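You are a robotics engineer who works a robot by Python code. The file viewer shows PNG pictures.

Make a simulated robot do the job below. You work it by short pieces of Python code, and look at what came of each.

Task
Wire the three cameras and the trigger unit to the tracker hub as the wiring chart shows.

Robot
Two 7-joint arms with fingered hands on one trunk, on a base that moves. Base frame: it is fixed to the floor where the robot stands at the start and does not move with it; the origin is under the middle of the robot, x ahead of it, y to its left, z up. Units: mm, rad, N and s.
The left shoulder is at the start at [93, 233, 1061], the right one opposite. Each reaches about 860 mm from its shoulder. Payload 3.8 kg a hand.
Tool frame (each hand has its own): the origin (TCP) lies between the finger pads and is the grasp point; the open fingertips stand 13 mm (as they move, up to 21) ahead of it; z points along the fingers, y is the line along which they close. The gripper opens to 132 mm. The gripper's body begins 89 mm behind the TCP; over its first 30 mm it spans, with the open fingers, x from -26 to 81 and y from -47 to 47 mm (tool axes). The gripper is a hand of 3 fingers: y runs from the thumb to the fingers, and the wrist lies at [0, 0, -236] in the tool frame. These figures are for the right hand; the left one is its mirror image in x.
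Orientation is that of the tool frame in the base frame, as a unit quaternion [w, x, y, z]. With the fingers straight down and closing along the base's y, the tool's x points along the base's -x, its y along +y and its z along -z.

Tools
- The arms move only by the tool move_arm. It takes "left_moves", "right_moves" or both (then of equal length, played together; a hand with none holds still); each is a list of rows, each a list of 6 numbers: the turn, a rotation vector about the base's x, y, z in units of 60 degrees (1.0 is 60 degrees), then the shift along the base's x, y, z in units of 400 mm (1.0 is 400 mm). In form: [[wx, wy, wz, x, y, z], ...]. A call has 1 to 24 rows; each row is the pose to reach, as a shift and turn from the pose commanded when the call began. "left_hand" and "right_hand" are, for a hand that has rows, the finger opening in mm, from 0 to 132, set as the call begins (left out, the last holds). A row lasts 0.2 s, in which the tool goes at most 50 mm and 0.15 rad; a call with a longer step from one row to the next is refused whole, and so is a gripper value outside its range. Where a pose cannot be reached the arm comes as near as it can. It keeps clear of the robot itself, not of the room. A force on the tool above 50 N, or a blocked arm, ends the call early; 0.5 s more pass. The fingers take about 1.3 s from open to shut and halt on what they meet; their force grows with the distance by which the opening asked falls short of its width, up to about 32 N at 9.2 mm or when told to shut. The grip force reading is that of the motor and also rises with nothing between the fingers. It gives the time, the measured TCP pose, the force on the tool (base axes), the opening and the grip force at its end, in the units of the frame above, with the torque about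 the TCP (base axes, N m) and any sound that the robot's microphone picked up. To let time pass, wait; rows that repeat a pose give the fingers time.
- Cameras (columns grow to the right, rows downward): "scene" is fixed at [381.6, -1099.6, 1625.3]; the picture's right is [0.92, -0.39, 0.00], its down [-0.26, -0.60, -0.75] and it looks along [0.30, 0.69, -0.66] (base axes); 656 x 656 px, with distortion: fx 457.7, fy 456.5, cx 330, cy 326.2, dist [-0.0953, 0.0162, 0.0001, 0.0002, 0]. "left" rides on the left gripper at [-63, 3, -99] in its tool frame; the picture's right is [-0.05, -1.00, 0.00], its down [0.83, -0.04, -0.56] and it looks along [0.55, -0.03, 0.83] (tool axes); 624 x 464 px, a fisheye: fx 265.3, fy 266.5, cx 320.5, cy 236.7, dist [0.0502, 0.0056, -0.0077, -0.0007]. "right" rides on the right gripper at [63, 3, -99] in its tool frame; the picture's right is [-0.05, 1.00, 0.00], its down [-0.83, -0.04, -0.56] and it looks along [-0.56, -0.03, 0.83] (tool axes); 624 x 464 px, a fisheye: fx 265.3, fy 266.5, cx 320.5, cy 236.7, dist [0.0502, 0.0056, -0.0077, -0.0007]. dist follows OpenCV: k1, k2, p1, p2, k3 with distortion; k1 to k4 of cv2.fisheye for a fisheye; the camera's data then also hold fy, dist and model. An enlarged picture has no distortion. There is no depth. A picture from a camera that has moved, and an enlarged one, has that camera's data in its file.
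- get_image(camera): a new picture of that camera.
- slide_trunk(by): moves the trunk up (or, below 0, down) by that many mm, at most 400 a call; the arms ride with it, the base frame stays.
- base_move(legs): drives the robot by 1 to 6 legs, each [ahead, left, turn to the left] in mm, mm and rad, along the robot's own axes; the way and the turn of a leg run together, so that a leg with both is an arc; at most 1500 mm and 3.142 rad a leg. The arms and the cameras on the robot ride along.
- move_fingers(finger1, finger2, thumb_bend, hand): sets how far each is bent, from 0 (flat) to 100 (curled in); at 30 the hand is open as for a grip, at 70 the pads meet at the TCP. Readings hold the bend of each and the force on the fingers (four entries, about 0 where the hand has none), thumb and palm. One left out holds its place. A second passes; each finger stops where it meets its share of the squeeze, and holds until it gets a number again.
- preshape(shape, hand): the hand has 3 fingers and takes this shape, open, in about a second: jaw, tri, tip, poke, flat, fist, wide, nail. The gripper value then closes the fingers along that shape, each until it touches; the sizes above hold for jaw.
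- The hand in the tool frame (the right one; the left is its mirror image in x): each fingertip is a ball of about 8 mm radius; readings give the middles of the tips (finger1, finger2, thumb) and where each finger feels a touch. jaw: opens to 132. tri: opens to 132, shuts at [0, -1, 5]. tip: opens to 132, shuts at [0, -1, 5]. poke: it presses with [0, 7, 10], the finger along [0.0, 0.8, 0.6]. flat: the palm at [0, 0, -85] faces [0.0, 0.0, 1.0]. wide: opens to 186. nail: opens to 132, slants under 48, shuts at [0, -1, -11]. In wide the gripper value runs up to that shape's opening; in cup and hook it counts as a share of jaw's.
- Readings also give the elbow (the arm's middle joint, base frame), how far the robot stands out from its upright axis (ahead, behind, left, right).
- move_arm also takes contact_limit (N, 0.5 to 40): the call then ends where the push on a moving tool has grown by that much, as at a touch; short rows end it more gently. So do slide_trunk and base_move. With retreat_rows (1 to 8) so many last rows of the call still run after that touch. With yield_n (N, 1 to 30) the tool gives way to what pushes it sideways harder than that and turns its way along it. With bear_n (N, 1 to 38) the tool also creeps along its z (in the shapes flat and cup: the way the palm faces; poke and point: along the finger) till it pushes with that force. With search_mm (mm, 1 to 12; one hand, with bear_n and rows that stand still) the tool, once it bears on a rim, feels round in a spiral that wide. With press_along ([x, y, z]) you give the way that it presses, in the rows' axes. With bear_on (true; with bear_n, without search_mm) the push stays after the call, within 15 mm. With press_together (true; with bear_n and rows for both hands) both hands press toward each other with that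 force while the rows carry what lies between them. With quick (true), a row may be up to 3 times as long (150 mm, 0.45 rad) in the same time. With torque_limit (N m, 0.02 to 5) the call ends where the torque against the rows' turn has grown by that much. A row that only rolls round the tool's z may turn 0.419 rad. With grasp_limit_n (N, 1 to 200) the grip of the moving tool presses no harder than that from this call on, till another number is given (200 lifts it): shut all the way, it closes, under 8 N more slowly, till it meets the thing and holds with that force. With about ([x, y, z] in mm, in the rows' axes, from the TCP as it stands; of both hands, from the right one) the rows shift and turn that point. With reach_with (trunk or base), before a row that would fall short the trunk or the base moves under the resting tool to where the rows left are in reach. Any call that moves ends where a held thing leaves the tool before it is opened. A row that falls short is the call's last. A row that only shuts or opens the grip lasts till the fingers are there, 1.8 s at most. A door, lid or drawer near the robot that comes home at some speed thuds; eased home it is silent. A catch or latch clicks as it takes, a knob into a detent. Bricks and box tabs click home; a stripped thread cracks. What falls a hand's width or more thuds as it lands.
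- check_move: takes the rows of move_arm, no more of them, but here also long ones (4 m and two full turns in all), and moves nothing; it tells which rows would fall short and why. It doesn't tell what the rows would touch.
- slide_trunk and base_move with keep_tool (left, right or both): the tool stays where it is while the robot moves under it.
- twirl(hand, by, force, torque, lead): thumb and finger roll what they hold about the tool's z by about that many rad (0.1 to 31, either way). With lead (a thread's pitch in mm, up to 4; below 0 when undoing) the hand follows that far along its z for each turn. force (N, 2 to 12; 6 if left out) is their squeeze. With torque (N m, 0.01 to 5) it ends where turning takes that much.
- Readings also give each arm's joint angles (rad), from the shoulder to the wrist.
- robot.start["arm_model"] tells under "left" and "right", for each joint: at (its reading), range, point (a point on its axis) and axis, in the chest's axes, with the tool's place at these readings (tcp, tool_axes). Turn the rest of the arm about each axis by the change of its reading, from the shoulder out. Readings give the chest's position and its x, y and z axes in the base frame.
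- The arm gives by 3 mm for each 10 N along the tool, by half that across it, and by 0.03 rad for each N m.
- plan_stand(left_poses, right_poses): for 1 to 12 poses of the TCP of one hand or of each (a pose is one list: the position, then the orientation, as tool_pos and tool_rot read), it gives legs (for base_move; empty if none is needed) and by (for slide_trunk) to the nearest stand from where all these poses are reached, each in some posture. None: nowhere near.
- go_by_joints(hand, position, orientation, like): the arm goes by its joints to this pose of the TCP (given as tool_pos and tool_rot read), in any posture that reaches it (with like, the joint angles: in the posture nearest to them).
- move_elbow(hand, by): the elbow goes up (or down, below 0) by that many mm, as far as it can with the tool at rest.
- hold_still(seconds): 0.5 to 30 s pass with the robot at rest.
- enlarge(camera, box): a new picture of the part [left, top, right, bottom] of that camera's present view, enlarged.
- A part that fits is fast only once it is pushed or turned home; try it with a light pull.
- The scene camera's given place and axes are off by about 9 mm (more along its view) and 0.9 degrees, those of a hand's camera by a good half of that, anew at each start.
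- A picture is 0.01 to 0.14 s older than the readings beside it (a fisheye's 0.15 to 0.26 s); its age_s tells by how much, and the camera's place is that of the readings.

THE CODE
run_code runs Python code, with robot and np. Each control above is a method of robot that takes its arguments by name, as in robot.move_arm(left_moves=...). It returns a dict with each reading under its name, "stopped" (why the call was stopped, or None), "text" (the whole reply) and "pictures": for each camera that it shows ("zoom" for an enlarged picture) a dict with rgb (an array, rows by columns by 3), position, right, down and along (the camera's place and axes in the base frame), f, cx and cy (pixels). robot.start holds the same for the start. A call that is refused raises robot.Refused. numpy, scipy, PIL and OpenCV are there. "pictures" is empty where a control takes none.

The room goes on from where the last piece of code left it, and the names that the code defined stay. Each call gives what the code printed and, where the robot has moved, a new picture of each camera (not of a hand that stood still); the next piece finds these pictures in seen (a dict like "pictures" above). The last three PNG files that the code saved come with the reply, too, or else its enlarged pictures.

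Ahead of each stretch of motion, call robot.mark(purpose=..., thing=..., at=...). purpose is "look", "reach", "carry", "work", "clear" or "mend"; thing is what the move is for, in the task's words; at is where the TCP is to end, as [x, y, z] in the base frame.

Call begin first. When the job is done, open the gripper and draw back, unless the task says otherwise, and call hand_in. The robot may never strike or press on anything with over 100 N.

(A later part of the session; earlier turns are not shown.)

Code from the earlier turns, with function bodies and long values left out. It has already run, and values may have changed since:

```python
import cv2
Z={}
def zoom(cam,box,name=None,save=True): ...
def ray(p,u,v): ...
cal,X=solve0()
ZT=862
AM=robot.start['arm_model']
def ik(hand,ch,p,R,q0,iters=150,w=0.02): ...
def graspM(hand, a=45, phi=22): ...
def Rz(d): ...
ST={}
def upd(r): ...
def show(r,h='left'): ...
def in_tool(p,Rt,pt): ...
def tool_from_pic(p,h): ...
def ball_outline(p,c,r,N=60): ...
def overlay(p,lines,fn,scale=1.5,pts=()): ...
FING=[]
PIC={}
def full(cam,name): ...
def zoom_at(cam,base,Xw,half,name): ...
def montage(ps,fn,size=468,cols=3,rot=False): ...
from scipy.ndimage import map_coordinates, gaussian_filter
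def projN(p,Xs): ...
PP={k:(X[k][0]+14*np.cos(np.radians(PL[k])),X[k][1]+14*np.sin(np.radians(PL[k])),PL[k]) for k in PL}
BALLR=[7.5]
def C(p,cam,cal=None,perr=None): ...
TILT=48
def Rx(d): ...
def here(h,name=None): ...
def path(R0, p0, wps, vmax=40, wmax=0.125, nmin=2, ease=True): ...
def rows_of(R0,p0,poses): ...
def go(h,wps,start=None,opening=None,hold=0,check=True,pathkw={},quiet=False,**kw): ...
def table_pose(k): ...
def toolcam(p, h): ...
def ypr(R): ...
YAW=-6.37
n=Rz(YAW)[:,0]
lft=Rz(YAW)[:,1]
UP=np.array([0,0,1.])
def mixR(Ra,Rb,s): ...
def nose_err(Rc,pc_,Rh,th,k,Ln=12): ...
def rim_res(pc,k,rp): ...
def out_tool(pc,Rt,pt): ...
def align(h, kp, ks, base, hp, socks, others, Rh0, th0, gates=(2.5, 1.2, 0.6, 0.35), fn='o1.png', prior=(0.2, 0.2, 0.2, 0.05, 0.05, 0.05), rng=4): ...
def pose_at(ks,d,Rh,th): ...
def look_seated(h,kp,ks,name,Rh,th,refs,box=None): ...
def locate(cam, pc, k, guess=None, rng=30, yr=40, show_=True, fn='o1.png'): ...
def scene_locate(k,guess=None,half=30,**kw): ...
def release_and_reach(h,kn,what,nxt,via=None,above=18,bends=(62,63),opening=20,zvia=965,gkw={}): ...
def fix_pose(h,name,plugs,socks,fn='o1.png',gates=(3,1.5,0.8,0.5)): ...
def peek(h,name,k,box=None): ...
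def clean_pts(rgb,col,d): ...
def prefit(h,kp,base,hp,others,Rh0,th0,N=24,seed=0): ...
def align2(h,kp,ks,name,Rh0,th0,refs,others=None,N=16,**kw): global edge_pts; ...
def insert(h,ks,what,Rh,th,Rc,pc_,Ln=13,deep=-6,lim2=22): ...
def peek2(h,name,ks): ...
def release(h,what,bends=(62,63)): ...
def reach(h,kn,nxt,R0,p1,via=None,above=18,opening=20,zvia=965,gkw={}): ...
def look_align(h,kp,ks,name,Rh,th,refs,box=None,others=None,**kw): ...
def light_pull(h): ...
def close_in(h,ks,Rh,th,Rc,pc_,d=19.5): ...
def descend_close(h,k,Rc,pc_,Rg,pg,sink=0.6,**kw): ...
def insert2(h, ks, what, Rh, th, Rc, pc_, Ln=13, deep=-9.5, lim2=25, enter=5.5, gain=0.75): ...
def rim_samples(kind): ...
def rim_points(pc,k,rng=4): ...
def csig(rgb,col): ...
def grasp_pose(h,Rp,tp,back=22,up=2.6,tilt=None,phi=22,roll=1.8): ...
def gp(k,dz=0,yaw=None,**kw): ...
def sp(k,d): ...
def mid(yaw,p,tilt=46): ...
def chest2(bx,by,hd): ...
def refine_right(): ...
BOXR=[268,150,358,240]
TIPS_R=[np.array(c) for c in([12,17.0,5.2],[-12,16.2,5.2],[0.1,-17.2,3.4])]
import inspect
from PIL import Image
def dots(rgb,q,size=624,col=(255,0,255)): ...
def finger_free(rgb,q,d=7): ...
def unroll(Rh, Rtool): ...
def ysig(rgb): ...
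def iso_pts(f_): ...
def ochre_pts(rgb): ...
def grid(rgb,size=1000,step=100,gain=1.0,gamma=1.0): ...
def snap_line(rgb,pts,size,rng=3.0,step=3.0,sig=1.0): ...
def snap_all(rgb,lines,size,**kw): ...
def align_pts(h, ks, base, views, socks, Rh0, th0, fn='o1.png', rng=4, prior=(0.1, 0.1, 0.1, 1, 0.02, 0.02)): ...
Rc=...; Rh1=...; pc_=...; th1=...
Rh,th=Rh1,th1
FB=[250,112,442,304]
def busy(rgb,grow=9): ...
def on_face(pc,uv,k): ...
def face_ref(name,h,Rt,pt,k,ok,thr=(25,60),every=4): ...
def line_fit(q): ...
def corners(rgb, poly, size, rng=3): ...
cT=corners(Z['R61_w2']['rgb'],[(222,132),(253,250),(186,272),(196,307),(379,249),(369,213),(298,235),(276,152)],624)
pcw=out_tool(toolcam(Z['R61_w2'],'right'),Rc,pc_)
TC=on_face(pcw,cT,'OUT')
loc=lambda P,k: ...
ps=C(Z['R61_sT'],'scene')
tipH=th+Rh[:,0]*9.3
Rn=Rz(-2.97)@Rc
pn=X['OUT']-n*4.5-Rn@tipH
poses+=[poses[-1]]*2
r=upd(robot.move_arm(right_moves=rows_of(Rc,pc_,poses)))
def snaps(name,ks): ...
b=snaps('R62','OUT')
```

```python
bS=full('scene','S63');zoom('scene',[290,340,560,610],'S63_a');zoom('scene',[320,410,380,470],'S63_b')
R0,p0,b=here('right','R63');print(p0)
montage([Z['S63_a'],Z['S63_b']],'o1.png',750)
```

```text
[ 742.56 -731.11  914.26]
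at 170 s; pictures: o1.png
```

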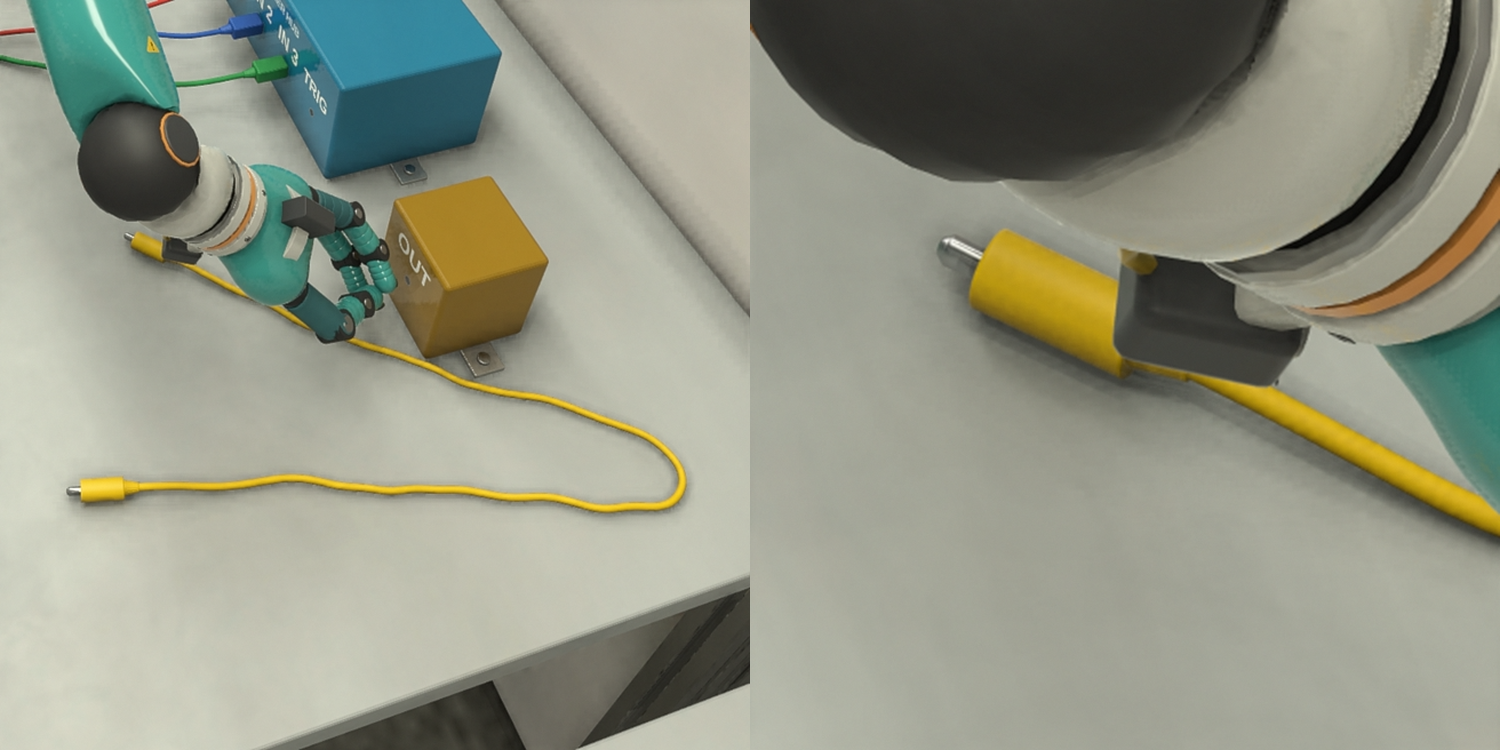

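```python
import types
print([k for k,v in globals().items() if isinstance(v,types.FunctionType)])
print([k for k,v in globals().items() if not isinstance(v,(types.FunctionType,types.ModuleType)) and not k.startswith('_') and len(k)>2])
print(list(Z.keys()))
```

```text
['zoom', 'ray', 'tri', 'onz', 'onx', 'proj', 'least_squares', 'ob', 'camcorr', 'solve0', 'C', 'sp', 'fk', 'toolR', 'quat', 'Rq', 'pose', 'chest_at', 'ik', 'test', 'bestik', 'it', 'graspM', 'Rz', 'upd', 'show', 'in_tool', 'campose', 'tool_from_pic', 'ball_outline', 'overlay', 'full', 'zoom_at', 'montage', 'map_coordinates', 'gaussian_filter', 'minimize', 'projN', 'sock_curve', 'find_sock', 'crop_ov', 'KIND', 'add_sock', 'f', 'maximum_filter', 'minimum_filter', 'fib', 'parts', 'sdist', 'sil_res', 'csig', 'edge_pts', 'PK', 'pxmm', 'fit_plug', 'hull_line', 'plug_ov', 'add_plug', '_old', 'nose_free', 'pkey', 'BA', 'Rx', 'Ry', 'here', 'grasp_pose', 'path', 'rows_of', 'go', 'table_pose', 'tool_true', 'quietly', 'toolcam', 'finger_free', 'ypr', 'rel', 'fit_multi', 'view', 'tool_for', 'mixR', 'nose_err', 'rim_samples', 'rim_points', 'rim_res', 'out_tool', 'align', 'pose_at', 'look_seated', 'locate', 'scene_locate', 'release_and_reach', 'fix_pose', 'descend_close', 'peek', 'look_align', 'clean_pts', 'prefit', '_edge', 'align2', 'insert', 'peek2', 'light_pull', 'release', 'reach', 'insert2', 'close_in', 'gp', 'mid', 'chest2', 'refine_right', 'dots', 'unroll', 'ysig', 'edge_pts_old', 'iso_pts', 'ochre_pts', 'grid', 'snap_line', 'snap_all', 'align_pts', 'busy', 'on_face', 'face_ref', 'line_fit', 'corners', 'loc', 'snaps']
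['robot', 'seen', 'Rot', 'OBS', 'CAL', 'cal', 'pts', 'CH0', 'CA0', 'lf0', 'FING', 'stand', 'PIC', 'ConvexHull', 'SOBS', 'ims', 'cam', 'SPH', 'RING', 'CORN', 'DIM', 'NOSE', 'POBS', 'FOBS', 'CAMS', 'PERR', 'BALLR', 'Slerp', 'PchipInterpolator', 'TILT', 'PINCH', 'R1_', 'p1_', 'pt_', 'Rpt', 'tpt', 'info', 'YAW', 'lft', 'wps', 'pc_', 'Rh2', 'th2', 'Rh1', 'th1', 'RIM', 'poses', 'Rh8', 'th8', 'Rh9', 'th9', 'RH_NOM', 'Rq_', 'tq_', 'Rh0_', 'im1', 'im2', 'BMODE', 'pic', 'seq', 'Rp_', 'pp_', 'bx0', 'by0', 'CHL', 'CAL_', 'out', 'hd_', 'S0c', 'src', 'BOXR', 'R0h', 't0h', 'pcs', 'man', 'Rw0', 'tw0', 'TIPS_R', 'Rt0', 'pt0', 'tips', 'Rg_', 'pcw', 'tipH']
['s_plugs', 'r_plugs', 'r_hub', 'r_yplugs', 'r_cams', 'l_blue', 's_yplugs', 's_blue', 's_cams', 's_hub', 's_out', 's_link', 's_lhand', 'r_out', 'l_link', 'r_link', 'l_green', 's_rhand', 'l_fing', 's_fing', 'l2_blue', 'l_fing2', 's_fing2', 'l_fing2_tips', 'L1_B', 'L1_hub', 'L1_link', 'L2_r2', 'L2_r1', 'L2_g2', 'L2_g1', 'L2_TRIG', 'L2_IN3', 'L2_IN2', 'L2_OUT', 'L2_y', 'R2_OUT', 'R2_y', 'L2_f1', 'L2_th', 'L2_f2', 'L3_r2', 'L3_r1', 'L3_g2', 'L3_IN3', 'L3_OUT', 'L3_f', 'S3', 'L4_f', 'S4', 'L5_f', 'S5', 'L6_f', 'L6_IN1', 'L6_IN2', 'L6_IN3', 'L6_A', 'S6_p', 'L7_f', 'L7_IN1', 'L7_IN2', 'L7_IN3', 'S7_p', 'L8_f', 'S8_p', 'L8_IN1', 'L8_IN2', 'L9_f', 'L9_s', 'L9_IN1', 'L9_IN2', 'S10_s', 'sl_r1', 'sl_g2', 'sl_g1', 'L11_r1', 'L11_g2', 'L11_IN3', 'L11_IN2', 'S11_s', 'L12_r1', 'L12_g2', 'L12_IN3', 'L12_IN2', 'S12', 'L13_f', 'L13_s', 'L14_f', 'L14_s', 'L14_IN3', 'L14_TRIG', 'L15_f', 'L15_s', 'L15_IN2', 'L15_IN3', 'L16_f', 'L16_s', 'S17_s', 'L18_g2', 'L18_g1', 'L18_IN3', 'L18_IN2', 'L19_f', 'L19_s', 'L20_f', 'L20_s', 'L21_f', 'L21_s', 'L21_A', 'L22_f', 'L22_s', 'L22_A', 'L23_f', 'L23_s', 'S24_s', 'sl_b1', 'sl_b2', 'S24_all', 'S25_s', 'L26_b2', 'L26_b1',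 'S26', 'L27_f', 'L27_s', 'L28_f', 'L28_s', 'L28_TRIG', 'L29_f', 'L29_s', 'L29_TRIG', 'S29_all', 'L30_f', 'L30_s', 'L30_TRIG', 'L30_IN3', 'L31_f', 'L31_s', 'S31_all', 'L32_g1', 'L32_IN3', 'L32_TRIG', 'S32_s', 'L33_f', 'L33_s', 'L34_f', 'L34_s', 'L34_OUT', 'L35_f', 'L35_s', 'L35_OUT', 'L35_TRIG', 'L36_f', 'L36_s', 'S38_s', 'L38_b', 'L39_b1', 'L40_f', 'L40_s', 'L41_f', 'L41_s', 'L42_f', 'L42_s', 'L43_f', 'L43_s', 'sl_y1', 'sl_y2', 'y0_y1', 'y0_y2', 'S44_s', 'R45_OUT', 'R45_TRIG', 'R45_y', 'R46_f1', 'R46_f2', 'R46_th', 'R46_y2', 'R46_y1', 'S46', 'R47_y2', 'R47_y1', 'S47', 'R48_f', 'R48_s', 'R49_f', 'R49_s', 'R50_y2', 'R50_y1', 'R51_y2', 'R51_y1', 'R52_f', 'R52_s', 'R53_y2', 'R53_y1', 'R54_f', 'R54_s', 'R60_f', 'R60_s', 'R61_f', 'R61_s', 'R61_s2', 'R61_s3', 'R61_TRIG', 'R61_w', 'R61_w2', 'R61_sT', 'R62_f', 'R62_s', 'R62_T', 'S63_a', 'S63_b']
at 170 s; pictures: none, as the robot has not moved
```

```python
print(FING if not isinstance(FING,np.ndarray) else FING.round(1));print(BALLR,TIPS_R,TILT)
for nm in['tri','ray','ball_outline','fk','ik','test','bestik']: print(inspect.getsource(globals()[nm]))
montage([Z[k] for k in['s_fing','s_fing2','l_fing2_tips','R48_s','R49_s','R52_s']],'o1.png',520)
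```

```text
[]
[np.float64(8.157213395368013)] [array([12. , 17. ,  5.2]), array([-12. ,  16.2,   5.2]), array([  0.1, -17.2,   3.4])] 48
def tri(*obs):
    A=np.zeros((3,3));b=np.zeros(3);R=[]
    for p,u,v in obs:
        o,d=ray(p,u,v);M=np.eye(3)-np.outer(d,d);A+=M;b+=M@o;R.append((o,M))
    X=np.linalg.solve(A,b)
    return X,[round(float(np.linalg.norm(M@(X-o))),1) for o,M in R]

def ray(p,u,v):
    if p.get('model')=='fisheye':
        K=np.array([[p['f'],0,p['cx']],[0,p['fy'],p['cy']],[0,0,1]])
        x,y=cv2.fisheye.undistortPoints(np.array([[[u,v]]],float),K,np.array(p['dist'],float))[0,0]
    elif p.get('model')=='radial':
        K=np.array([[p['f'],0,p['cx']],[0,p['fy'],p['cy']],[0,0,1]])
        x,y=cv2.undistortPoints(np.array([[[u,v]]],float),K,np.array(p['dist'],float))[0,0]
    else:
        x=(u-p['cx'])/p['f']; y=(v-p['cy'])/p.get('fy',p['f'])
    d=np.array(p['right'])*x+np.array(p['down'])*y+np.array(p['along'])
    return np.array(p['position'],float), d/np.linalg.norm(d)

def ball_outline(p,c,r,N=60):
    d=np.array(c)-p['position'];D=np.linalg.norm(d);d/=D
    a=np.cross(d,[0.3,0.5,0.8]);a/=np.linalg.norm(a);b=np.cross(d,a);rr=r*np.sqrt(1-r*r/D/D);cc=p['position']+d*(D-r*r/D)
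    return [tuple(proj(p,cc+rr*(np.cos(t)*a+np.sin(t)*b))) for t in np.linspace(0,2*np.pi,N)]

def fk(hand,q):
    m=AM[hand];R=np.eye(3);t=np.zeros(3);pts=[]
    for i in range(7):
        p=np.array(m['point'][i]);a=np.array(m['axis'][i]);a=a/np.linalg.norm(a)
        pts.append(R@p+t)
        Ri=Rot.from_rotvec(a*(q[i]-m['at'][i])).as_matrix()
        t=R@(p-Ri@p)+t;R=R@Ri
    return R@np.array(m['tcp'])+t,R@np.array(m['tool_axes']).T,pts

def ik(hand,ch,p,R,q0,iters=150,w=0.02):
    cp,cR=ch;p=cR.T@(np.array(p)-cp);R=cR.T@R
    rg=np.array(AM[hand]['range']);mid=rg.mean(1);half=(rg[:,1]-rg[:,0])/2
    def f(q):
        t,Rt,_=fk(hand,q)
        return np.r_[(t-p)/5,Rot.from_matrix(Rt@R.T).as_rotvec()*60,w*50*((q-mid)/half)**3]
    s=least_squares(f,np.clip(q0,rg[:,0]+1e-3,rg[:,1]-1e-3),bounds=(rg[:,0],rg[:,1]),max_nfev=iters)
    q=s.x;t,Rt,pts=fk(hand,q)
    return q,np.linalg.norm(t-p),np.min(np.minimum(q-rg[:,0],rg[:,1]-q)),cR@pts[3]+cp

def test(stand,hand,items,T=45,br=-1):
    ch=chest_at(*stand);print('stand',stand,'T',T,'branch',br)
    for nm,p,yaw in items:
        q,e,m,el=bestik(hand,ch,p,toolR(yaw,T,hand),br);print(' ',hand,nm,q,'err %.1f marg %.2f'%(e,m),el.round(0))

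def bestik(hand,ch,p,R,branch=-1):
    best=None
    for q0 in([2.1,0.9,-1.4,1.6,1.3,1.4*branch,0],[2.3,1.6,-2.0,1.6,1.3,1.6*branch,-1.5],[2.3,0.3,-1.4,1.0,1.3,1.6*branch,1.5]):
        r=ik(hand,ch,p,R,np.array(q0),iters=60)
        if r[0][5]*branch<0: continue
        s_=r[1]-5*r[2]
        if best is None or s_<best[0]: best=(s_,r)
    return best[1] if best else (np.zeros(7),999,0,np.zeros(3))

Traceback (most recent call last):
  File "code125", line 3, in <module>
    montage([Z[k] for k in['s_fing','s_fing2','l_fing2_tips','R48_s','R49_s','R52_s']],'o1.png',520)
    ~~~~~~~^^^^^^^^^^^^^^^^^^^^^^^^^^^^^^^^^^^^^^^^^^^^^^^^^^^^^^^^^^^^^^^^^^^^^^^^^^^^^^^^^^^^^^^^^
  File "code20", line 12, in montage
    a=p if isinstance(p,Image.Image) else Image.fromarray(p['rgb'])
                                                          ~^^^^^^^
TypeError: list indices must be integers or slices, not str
at 170 s; pictures: none, as the robot has not moved
```

```python
ks=[k for k in['s_fing','s_fing2','l_fing2_tips','s_rhand','S46','R48_s','R49_s','R52_s','R54_s'] if isinstance(Z[k],dict)]
print(ks)
montage([Z[k] for k in ks],'o1.png',520)
zoom_at('scene',PIC['S63'],np.array([720,-730,930.]),32,'S63_h');zoom('right',[200,140,440,380],'R63_h')
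grid(Z['S63_h']['rgb'],1000,gain=1.3).save('o2.png');grid(Z['R63_h']['rgb'],1000,gain=1.4).save('o3.png')
```

```text
['s_fing', 's_fing2', 's_rhand', 'S46', 'R48_s', 'R49_s', 'R52_s', 'R54_s']
at 170 s; pictures: o1.png, o2.png, o3.png
```

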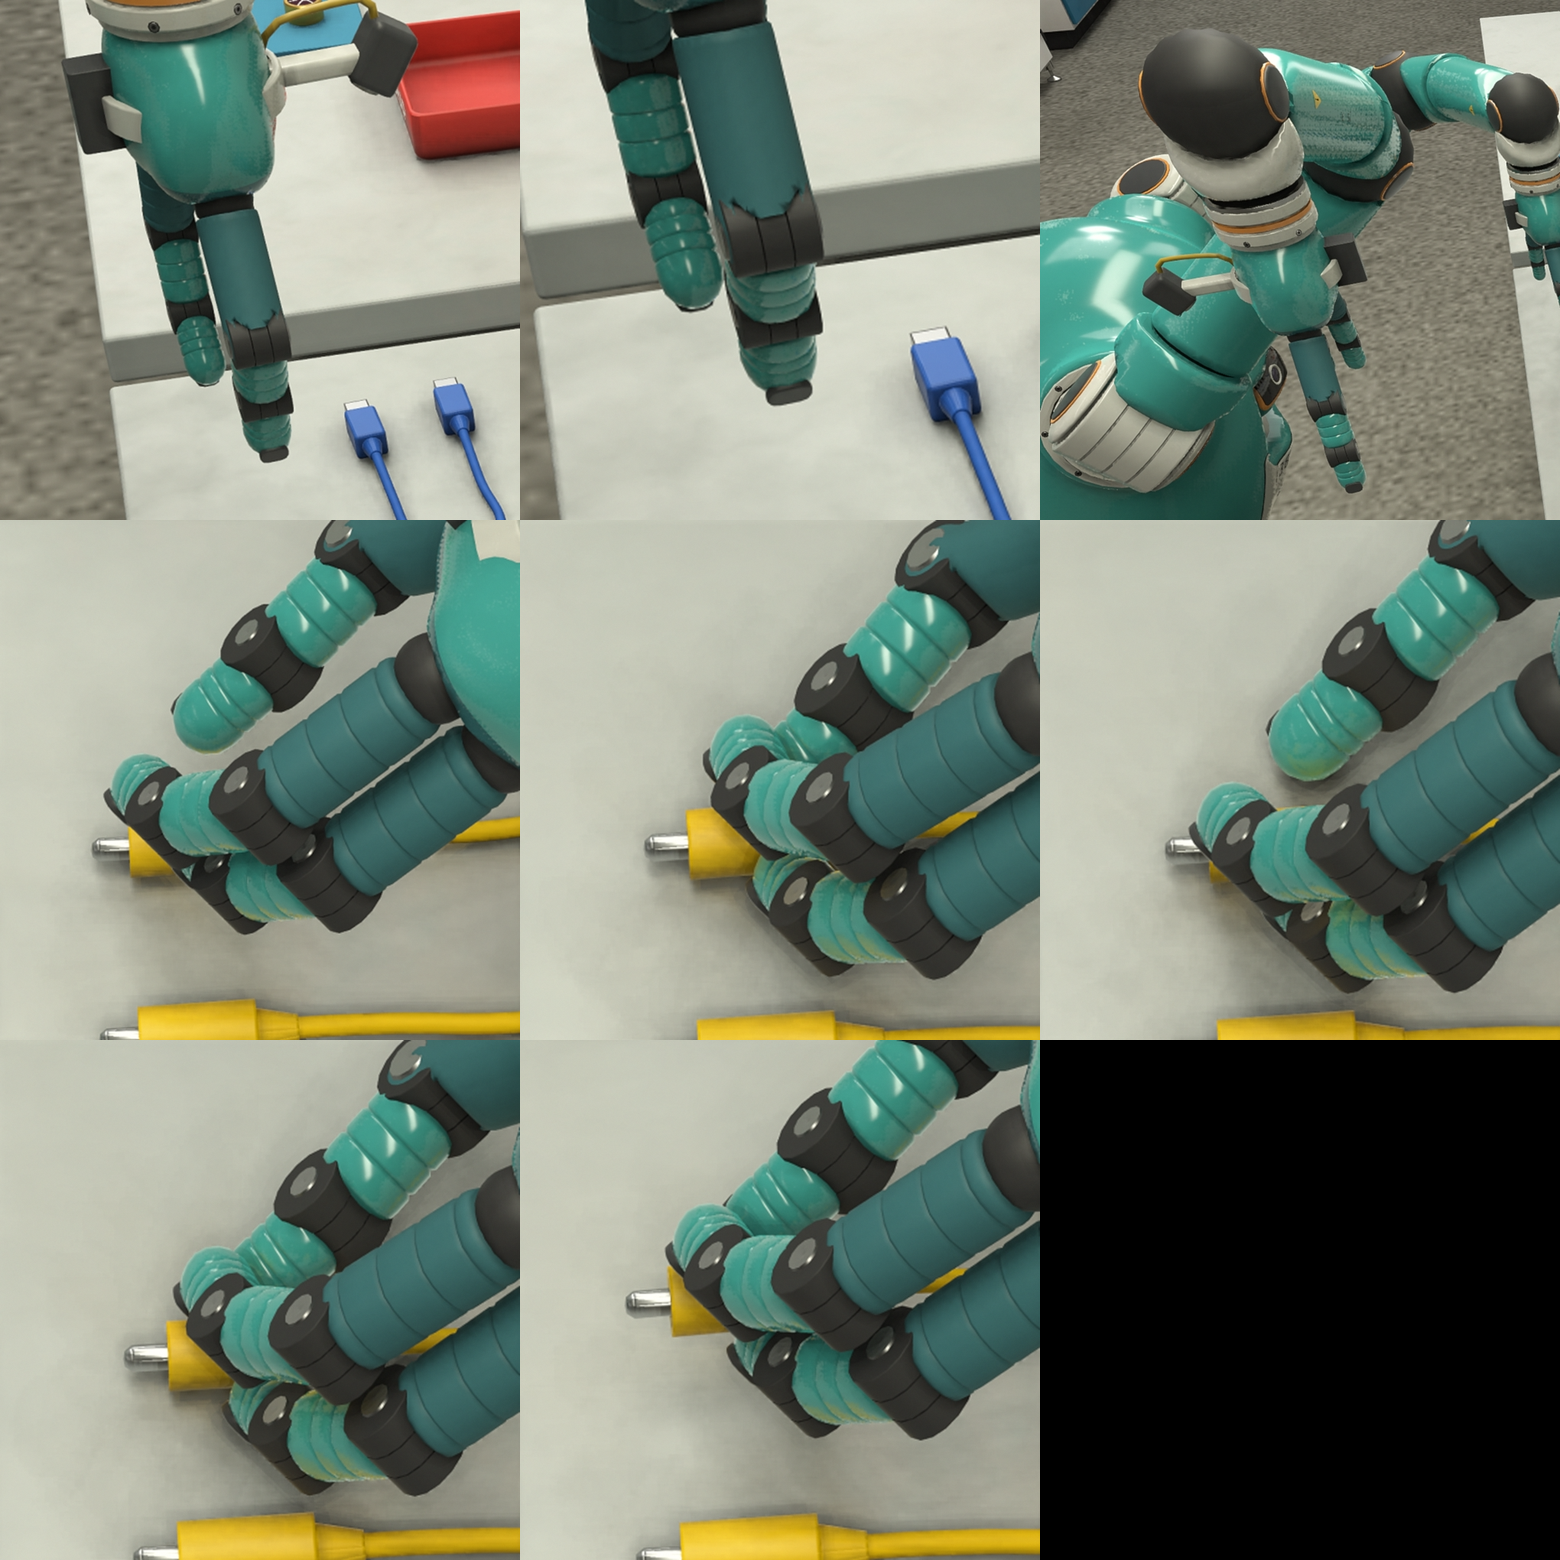

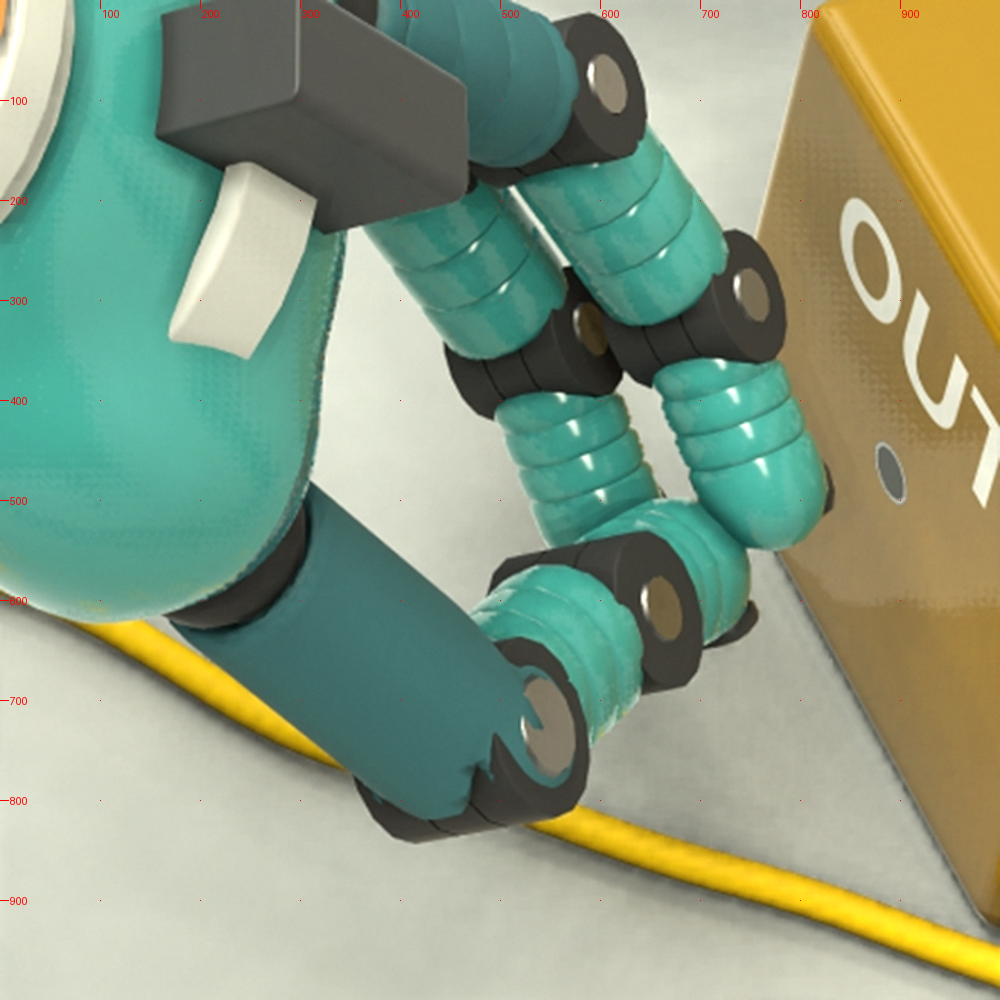

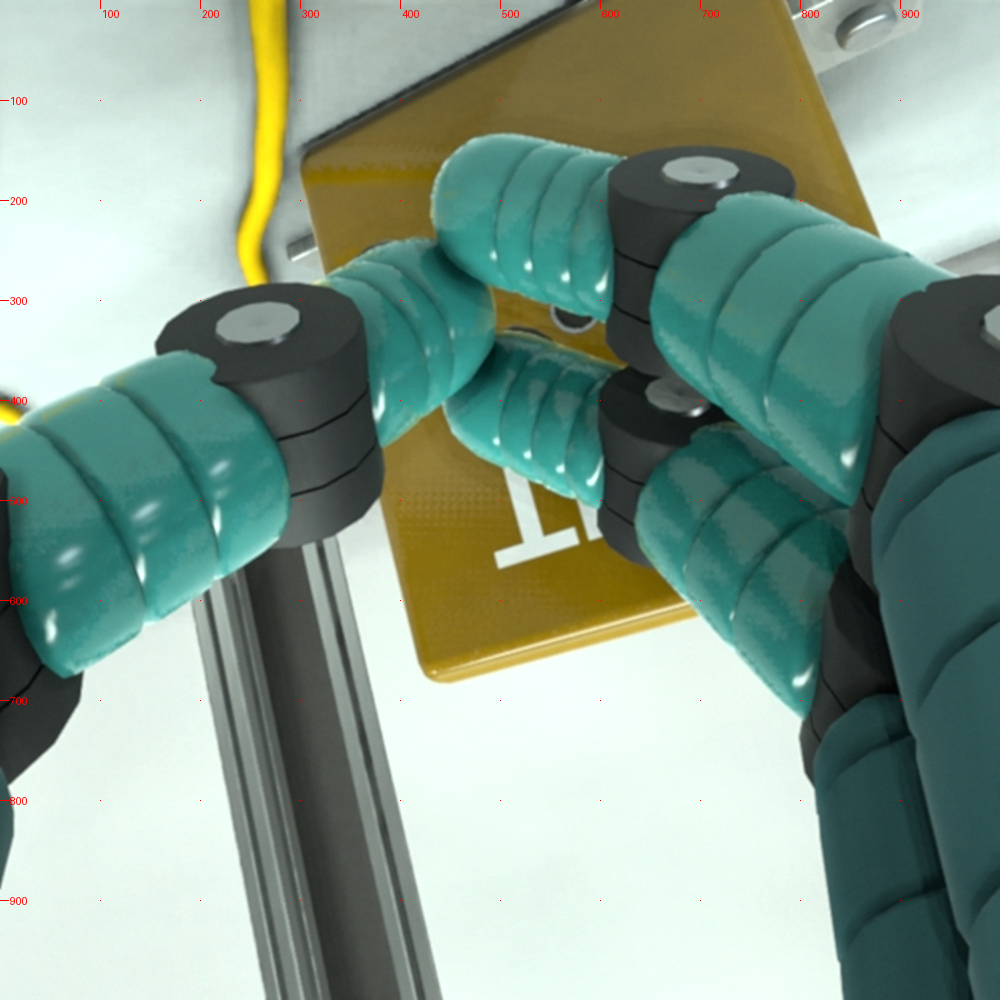

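```python
Rt0,pt0=tool_from_pic(PIC['R63'],'right')
hc=toolcam(Z['R63_h'],'right');sc=in_tool(C(Z['S63_h'],'scene'),Rt0,pt0)
def rayS(pc,u,v,size):
    s=pc['rgb'].shape[0]/size;return ray(pc,(u+.5)*s-.5,(v+.5)*s-.5)
def atx(pc,u,v,x,size=1000):
    o,d=rayS(pc,u,v,size);return (o+d*(x-o[0])/d[0]).round(1)
for hw in(8,9,10):
    print('hw',hw)
    print(' f1 dip',atx(hc,700,170,12+hw),atx(sc,593,328,12-hw),' f2 dip',atx(hc,680,397,-12+hw),atx(sc,752,295,-12-hw),' th dip',atx(hc,258,323,hw),atx(sc,662,607,-hw))
    print(' f2 pip',atx(sc,607,83,-12-hw-1.5),' th pip',atx(sc,548,728,-hw-2))
print('tips',ST['right_fingertips'])
print('th nail corner',[atx(sc,755,603,x) for x in(-6,-5,-4)],[atx(sc,745,630,x) for x in(-6,-5,-4)],[atx(sc,705,648,x) for x in(4,5,6)])
print('f2 nail',[atx(sc,833,500,x) for x in(-17,-12)],[atx(sc,826,465,x) for x in(-17,-12)],[atx(hc,520,328,x) for x in(-7,-12)])
def circ(pc,c,r): return ball_outline(pc,np.array(c,float),r)
overlay(Z['S63_h'],[circ(sc,c,8) for c in ST['right_fingertips']],'o1.png',1.5)
overlay(Z['R63_h'],[circ(hc,c,8) for c in ST['right_fingertips']],'o2.png',1.5)
```

```text
hw 8
 f1 dip [20.  21.8 -9.9] [ 4.  23.3 -6.9]  f2 dip [-4.  21.6 -9.3] [-20.   22.   -8.6]  th dip [  8.  -18.4 -12.4] [ -8.  -15.5 -11.1]
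 f2 pip [-21.5  36.6 -40.7]  th pip [-10.  -38.7 -37.6]
hw 9
 f1 dip [ 21.   21.3 -12.6] [ 3.  22.5 -8.4]  f2 dip [ -3.   21.3 -10.8] [-21.   21.2 -10.2]  th dip [  9.  -17.8 -14.2] [ -9.  -16.1 -12.6]
 f2 pip [-22.5  35.8 -42.2]  th pip [-11.  -39.4 -39. ]
hw 10
 f1 dip [ 22.   20.8 -15.2] [ 2.  21.8 -9.9]  f2 dip [ -2.   21.  -12.2] [-22.   20.4 -11.7]  th dip [ 10.  -17.2 -16.1] [-10.  -16.8 -14.1]
 f2 pip [-23.5  35.  -43.6]  th pip [-12.  -40.  -40.4]
tips [[12.4, 5.0, 3.9], [-12.0, 3.7, 4.5], [-0.2, -5.3, 2.7]]
th nail corner [array([-6. , -7.1, 11.7]), array([-5. , -6.4, 13.2]), array([-4. , -5.7, 14.8])] [array([ -6. , -11.2,   9.4]), array([ -5. , -10.5,  10.9]), array([-4. , -9.8, 12.4])] [array([ 4. , -9.6, 15.9]), array([ 5. , -8.9, 17.4]), array([ 6. , -8.3, 18.9])]
f2 nail [array([-17. ,   4.1,  12.3]), array([-12. ,   7.7,  20.2])] [array([-17.,   8.,  11.]), array([-12. ,  11.7,  18.9])] [array([-7. ,  5.6, 11.3]), array([-12. ,   5.5,  20.1])]
at 170 s; pictures: o1.png, o2.png
```

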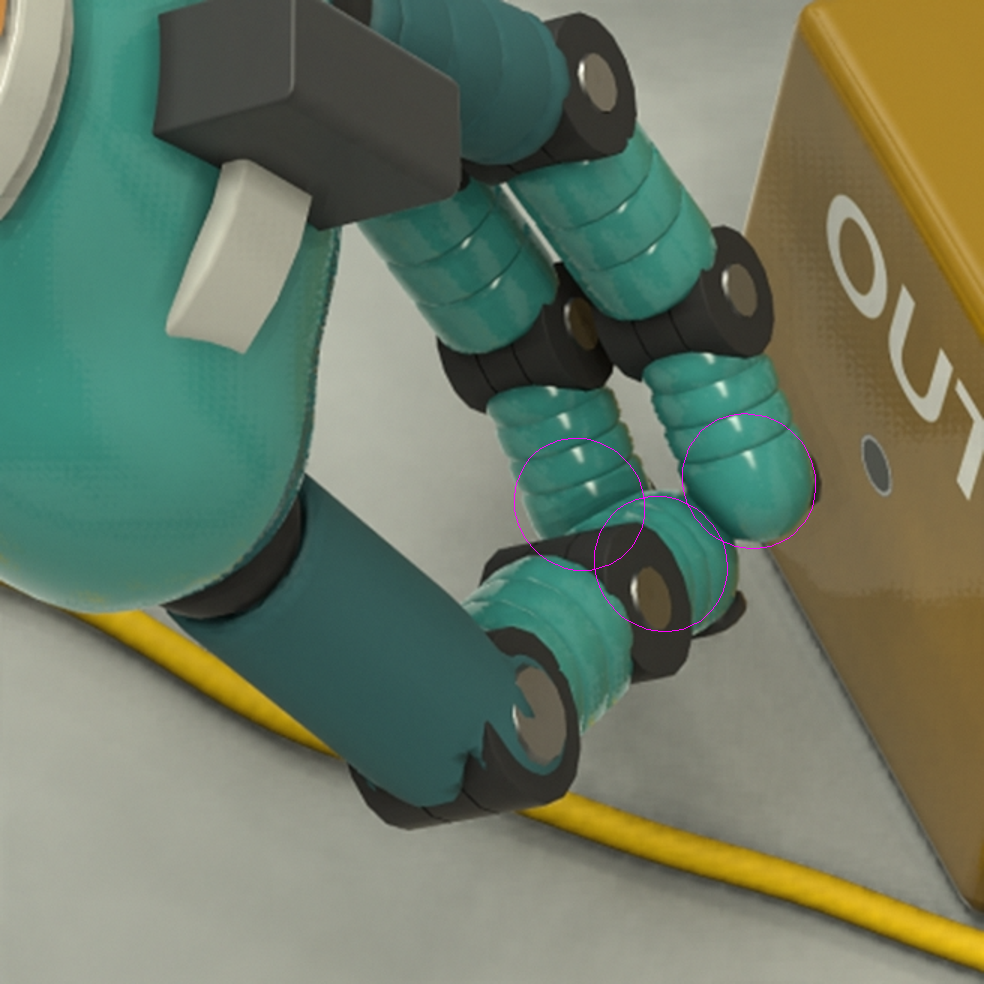

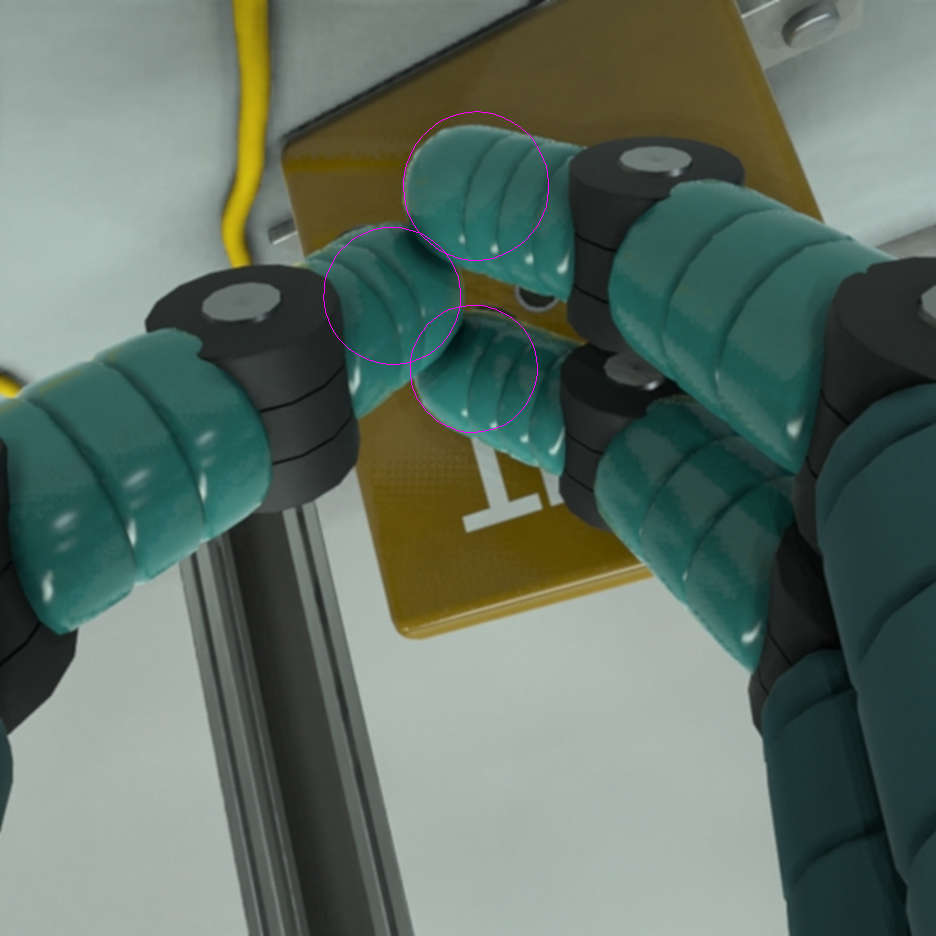

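```python
cb=C(Z['S63_b'],'scene');s=cb['rgb'].shape[0]/750
def onplane(pc,u,v,z):
    o,d=ray(pc,u,v);return o+d*(z-o[2])/d[2]
a=onplane(cb,(990-750)*s,270*s,ZT+7);b_=onplane(cb,(1140-750)*s,340*s,ZT+7);print(a,b_,np.degrees(np.arctan2(*(a-b_)[1::-1])))
PP['y2']=(a[0],a[1],float(np.degrees(np.arctan2(*(a-b_)[1::-1]))))
im2=scene_locate('y2',rng=6,yr=12);im1=scene_locate('y1',rng=15,yr=16)
montage([im2,im1],'o1.png',450)
def nailR(yaw,tilt=3,phi=-8): return Rz(yaw)@graspM('right',tilt,phi).T
print(nailR(0))
print(np.array(AM['right']['range']).T, ST['right_joint angles'])
```

```text
[ 623.44 -598.93  868.46] [ 640.35 -621.13  868.46] 127.30928091375219
y2 [ 623.58 -598.29  126.79] n 515 rms 0.18
y1 [ 510.68 -764.47  160.65] n 651 rms 0.13
[[-0.99 -0.14  0.05]
 [-0.14  0.99  0.  ]
 [-0.05 -0.01 -1.  ]]
[[-1.15 -0.4  -2.57  0.03 -2.86 -2.01 -3.  ]
 [ 2.97  2.57  2.57  2.51  2.86  2.01  3.  ]] [2.557, 0.541, 2.046, 2.066, 2.114, 1.096, 0.129]
at 170 s; pictures: o1.png
```

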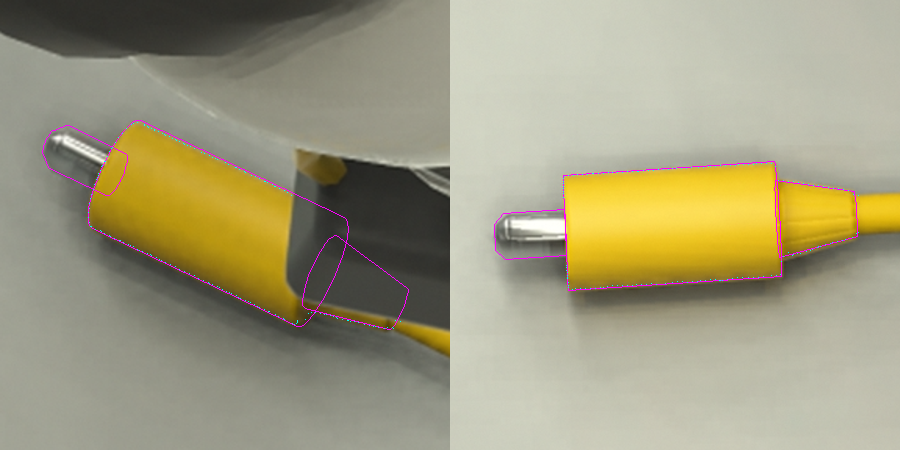

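```python
def nail_pose(Rp,tp,ctr=np.array([0,0,-11.]),thumb_back=19.5,up=2.0,tilt=3,phi=-8,roll=0):
    # ctr: middle of the pinch in the tool frame, at the thumb's x
    R=Rp@Rx(roll)@graspM('right',tilt,phi).T
    return R,tp+Rp@np.array([-thumb_back+14*np.sin(np.radians(phi)),0,up])-R@ctr
R0,p0,_=here('right')
g2=nail_pose(*table_pose('y2'));g1=nail_pose(*table_pose('y1'))
sT=nail_pose(Rz(YAW),X['TRIG']);sO=nail_pose(Rz(YAW),X['OUT'])
up_=lambda P,d:(P[0],P[1]+[0,0,d])
def nmid(yaw,p,tilt=3,phi=-8): return (Rz(yaw)@graspM('right',tilt,phi).T,np.array(p,float))
seq=[nmid(20,[700,-700,935],30,10),nmid(70,[655,-650,930],12),up_(g2,25),g2,up_(g2,30),nmid(60,[690,-580,915]),sT,up_(sT,30),nmid(70,[640,-660,930]),up_(g1,25),g1,up_(g1,30),nmid(80,[620,-730,920]),sO]
ch=chest2(133.4,-268.5,np.degrees(0.267));print(ch[0])
q=np.array(ST['right_joint angles'])
for R,p in seq:
    q,e,m,el=ik('right',ch,p,R,q,w=0.01);print(p.round(0),q.round(2),round(e,1),round(m,2),el.round(0))
def chk(seq,R0,p0):
    return robot.check_move(right_moves=rows_of(R0,p0,seq))['text']
print(chk(seq,R0,p0))
```

```text
[ 176.91 -258.05 1046.9 ]
[ 700. -700.  935.] [ 2.49  0.62  1.84  1.87  1.65  1.56 -0.28] 0.0 0.45 [ 575. -447. 1198.]
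[ 655. -650.  930.] [ 2.5   0.5   1.83  1.79  1.26  1.61 -1.23] 0.0 0.4 [ 570. -407. 1194.]
[ 636. -615.  884.] [ 2.4   0.26  1.87  1.95  1.29  1.5  -2.18] 0.0 0.51 [ 564. -338. 1149.]
[ 636. -615.  859.] [ 2.36  0.26  1.91  1.96  1.35  1.48 -2.19] 0.0 0.53 [ 569. -338. 1132.]
[ 636. -615.  889.] [ 2.41  0.26  1.87  1.95  1.28  1.5  -2.17] 0.0 0.5 [ 563. -338. 1152.]
[ 690. -580.  915.] [ 2.43  0.21  1.84  1.81  1.32  1.57 -0.83] 0.0 0.44 [ 554. -321. 1154.]
[ 775. -563.  897.] [2.33 0.24 1.86 1.5  1.4  1.54 0.58] 0.0 0.46 [ 569. -334. 1125.]
[ 775. -563.  927.] [2.39 0.26 1.84 1.47 1.35 1.58 0.6 ] 0.0 0.43 [ 566. -338. 1144.]
[ 640. -660.  930.] [ 2.44  0.4   1.77  1.85  1.24  1.56 -1.24] 0.0 0.45 [ 572. -380. 1174.]
[ 530. -771.  884.] [ 2.71  0.82  1.91  1.91  0.94  1.07 -3.  ] 0.0 0.0 [ 541. -507. 1253.]
[ 530. -771.  859.] [ 2.71  0.86  1.97  1.92  0.95  0.99 -3.  ] 0.0 0.0 [ 541. -519. 1250.]
[ 530. -771.  889.] [ 2.71  0.81  1.89  1.91  0.94  1.09 -3.  ] 0.0 0.0 [ 540. -505. 1253.]
[ 620. -730.  920.] [ 2.41  0.61  1.77  1.75  1.23  1.52 -1.52] 0.0 0.48 [ 584. -446. 1175.]
[ 756. -730.  897.] [2.27 0.66 1.86 1.28 1.36 1.52 0.38] 0.0 0.48 [ 598. -467. 1132.]
every row is in reach
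right fingertips at the last pose, as now bent (base frame): [[743.0, -725.0, 892.0], [767.0, -725.0, 894.0], [755.0, -734.0, 894.0]]
at 170 s; pictures: scene
```

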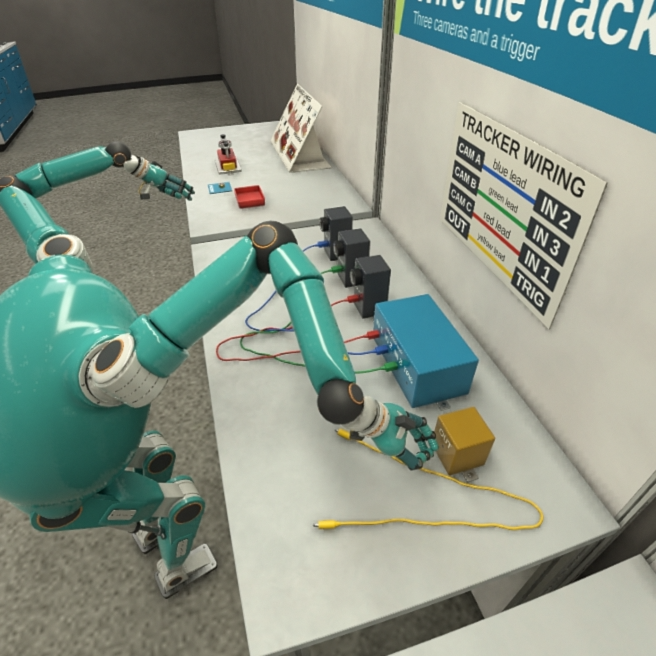

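```python
robot.mark(purpose='mend',thing='yellow lead, plug that slipped onto the table',at=[float(v) for v in g2[1]])
R0,p0,_=here('right')
w1=nmid(8,[706,-712,932],34,14)
r=go('right',[w1],start=(R0,p0),pathkw=dict(vmax=30,wmax=0.14),quiet=True);print(r['stopped'],r['right_tool_pos'])
r=upd(robot.preshape(shape='nail',hand='right'));print(r['stopped'],r['right_fingertips'],r['right_bend'])
R0,p0,_=here('right')
r=go('right',[nmid(65,[660,-655,935],14,0),up_(g2,52),up_(g2,34)],start=(R0,p0),opening=24,hold=2,pathkw=dict(vmax=35,wmax=0.14))
R1_,p1_,b=here('right','R64');zoom('right',[232,120,392,280],'R64_w');bS=full('scene','SR64');zoom_at('scene',bS,p1_+[0,0,5],26,'R64_s')
grid(Z['R64_w']['rgb'],900,gain=1.2).save('o1.png');grid(Z['R64_s']['rgb'],1000,gain=1.2).save('o2.png')
```

```text
None [704.3, -713.2, 931.0]
None [[12.3, 66.4, 8.5], [-12.3, 67.5, 8.7], [-0.3, -72.0, 5.8]] [34.0, 34.0, 32.0]
t 177.2 stopped None
  tool_pos [635.2, -613.3, 895.5];  tool_rot [-0.016, 0.923, -0.384, -0.024];  ft_force [-0.1, -0.2, -0.1];  moment [-0.01, -0.02, 0.03];  grip_width 24.5;  finger_force 0.0;  bend [68.0, 68.0, 52.0];  finger forces [0.0, 0.0, 0.0, 0.0, 0.0, 0.0];  fingertips [[11.8, 20.8, -11.0], [-11.8, 20.1, -11.1], [0.0, -21.4, -11.9]];  joint angles [2.637, 0.358, 2.054, 1.95, 1.103, 1.258, -2.072];  elbow [539.0, -359.9, 1225.7];
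   ["right joints allow a turn about the tool's z of: [5.236, -1.222]", 'robot x, y, heading: [133.4, -268.5, 0.267]', 'chest position: [176.6, -260.2, 1049.6]']
at 177 s; pictures: scene, right, o1.png, o2.png
```

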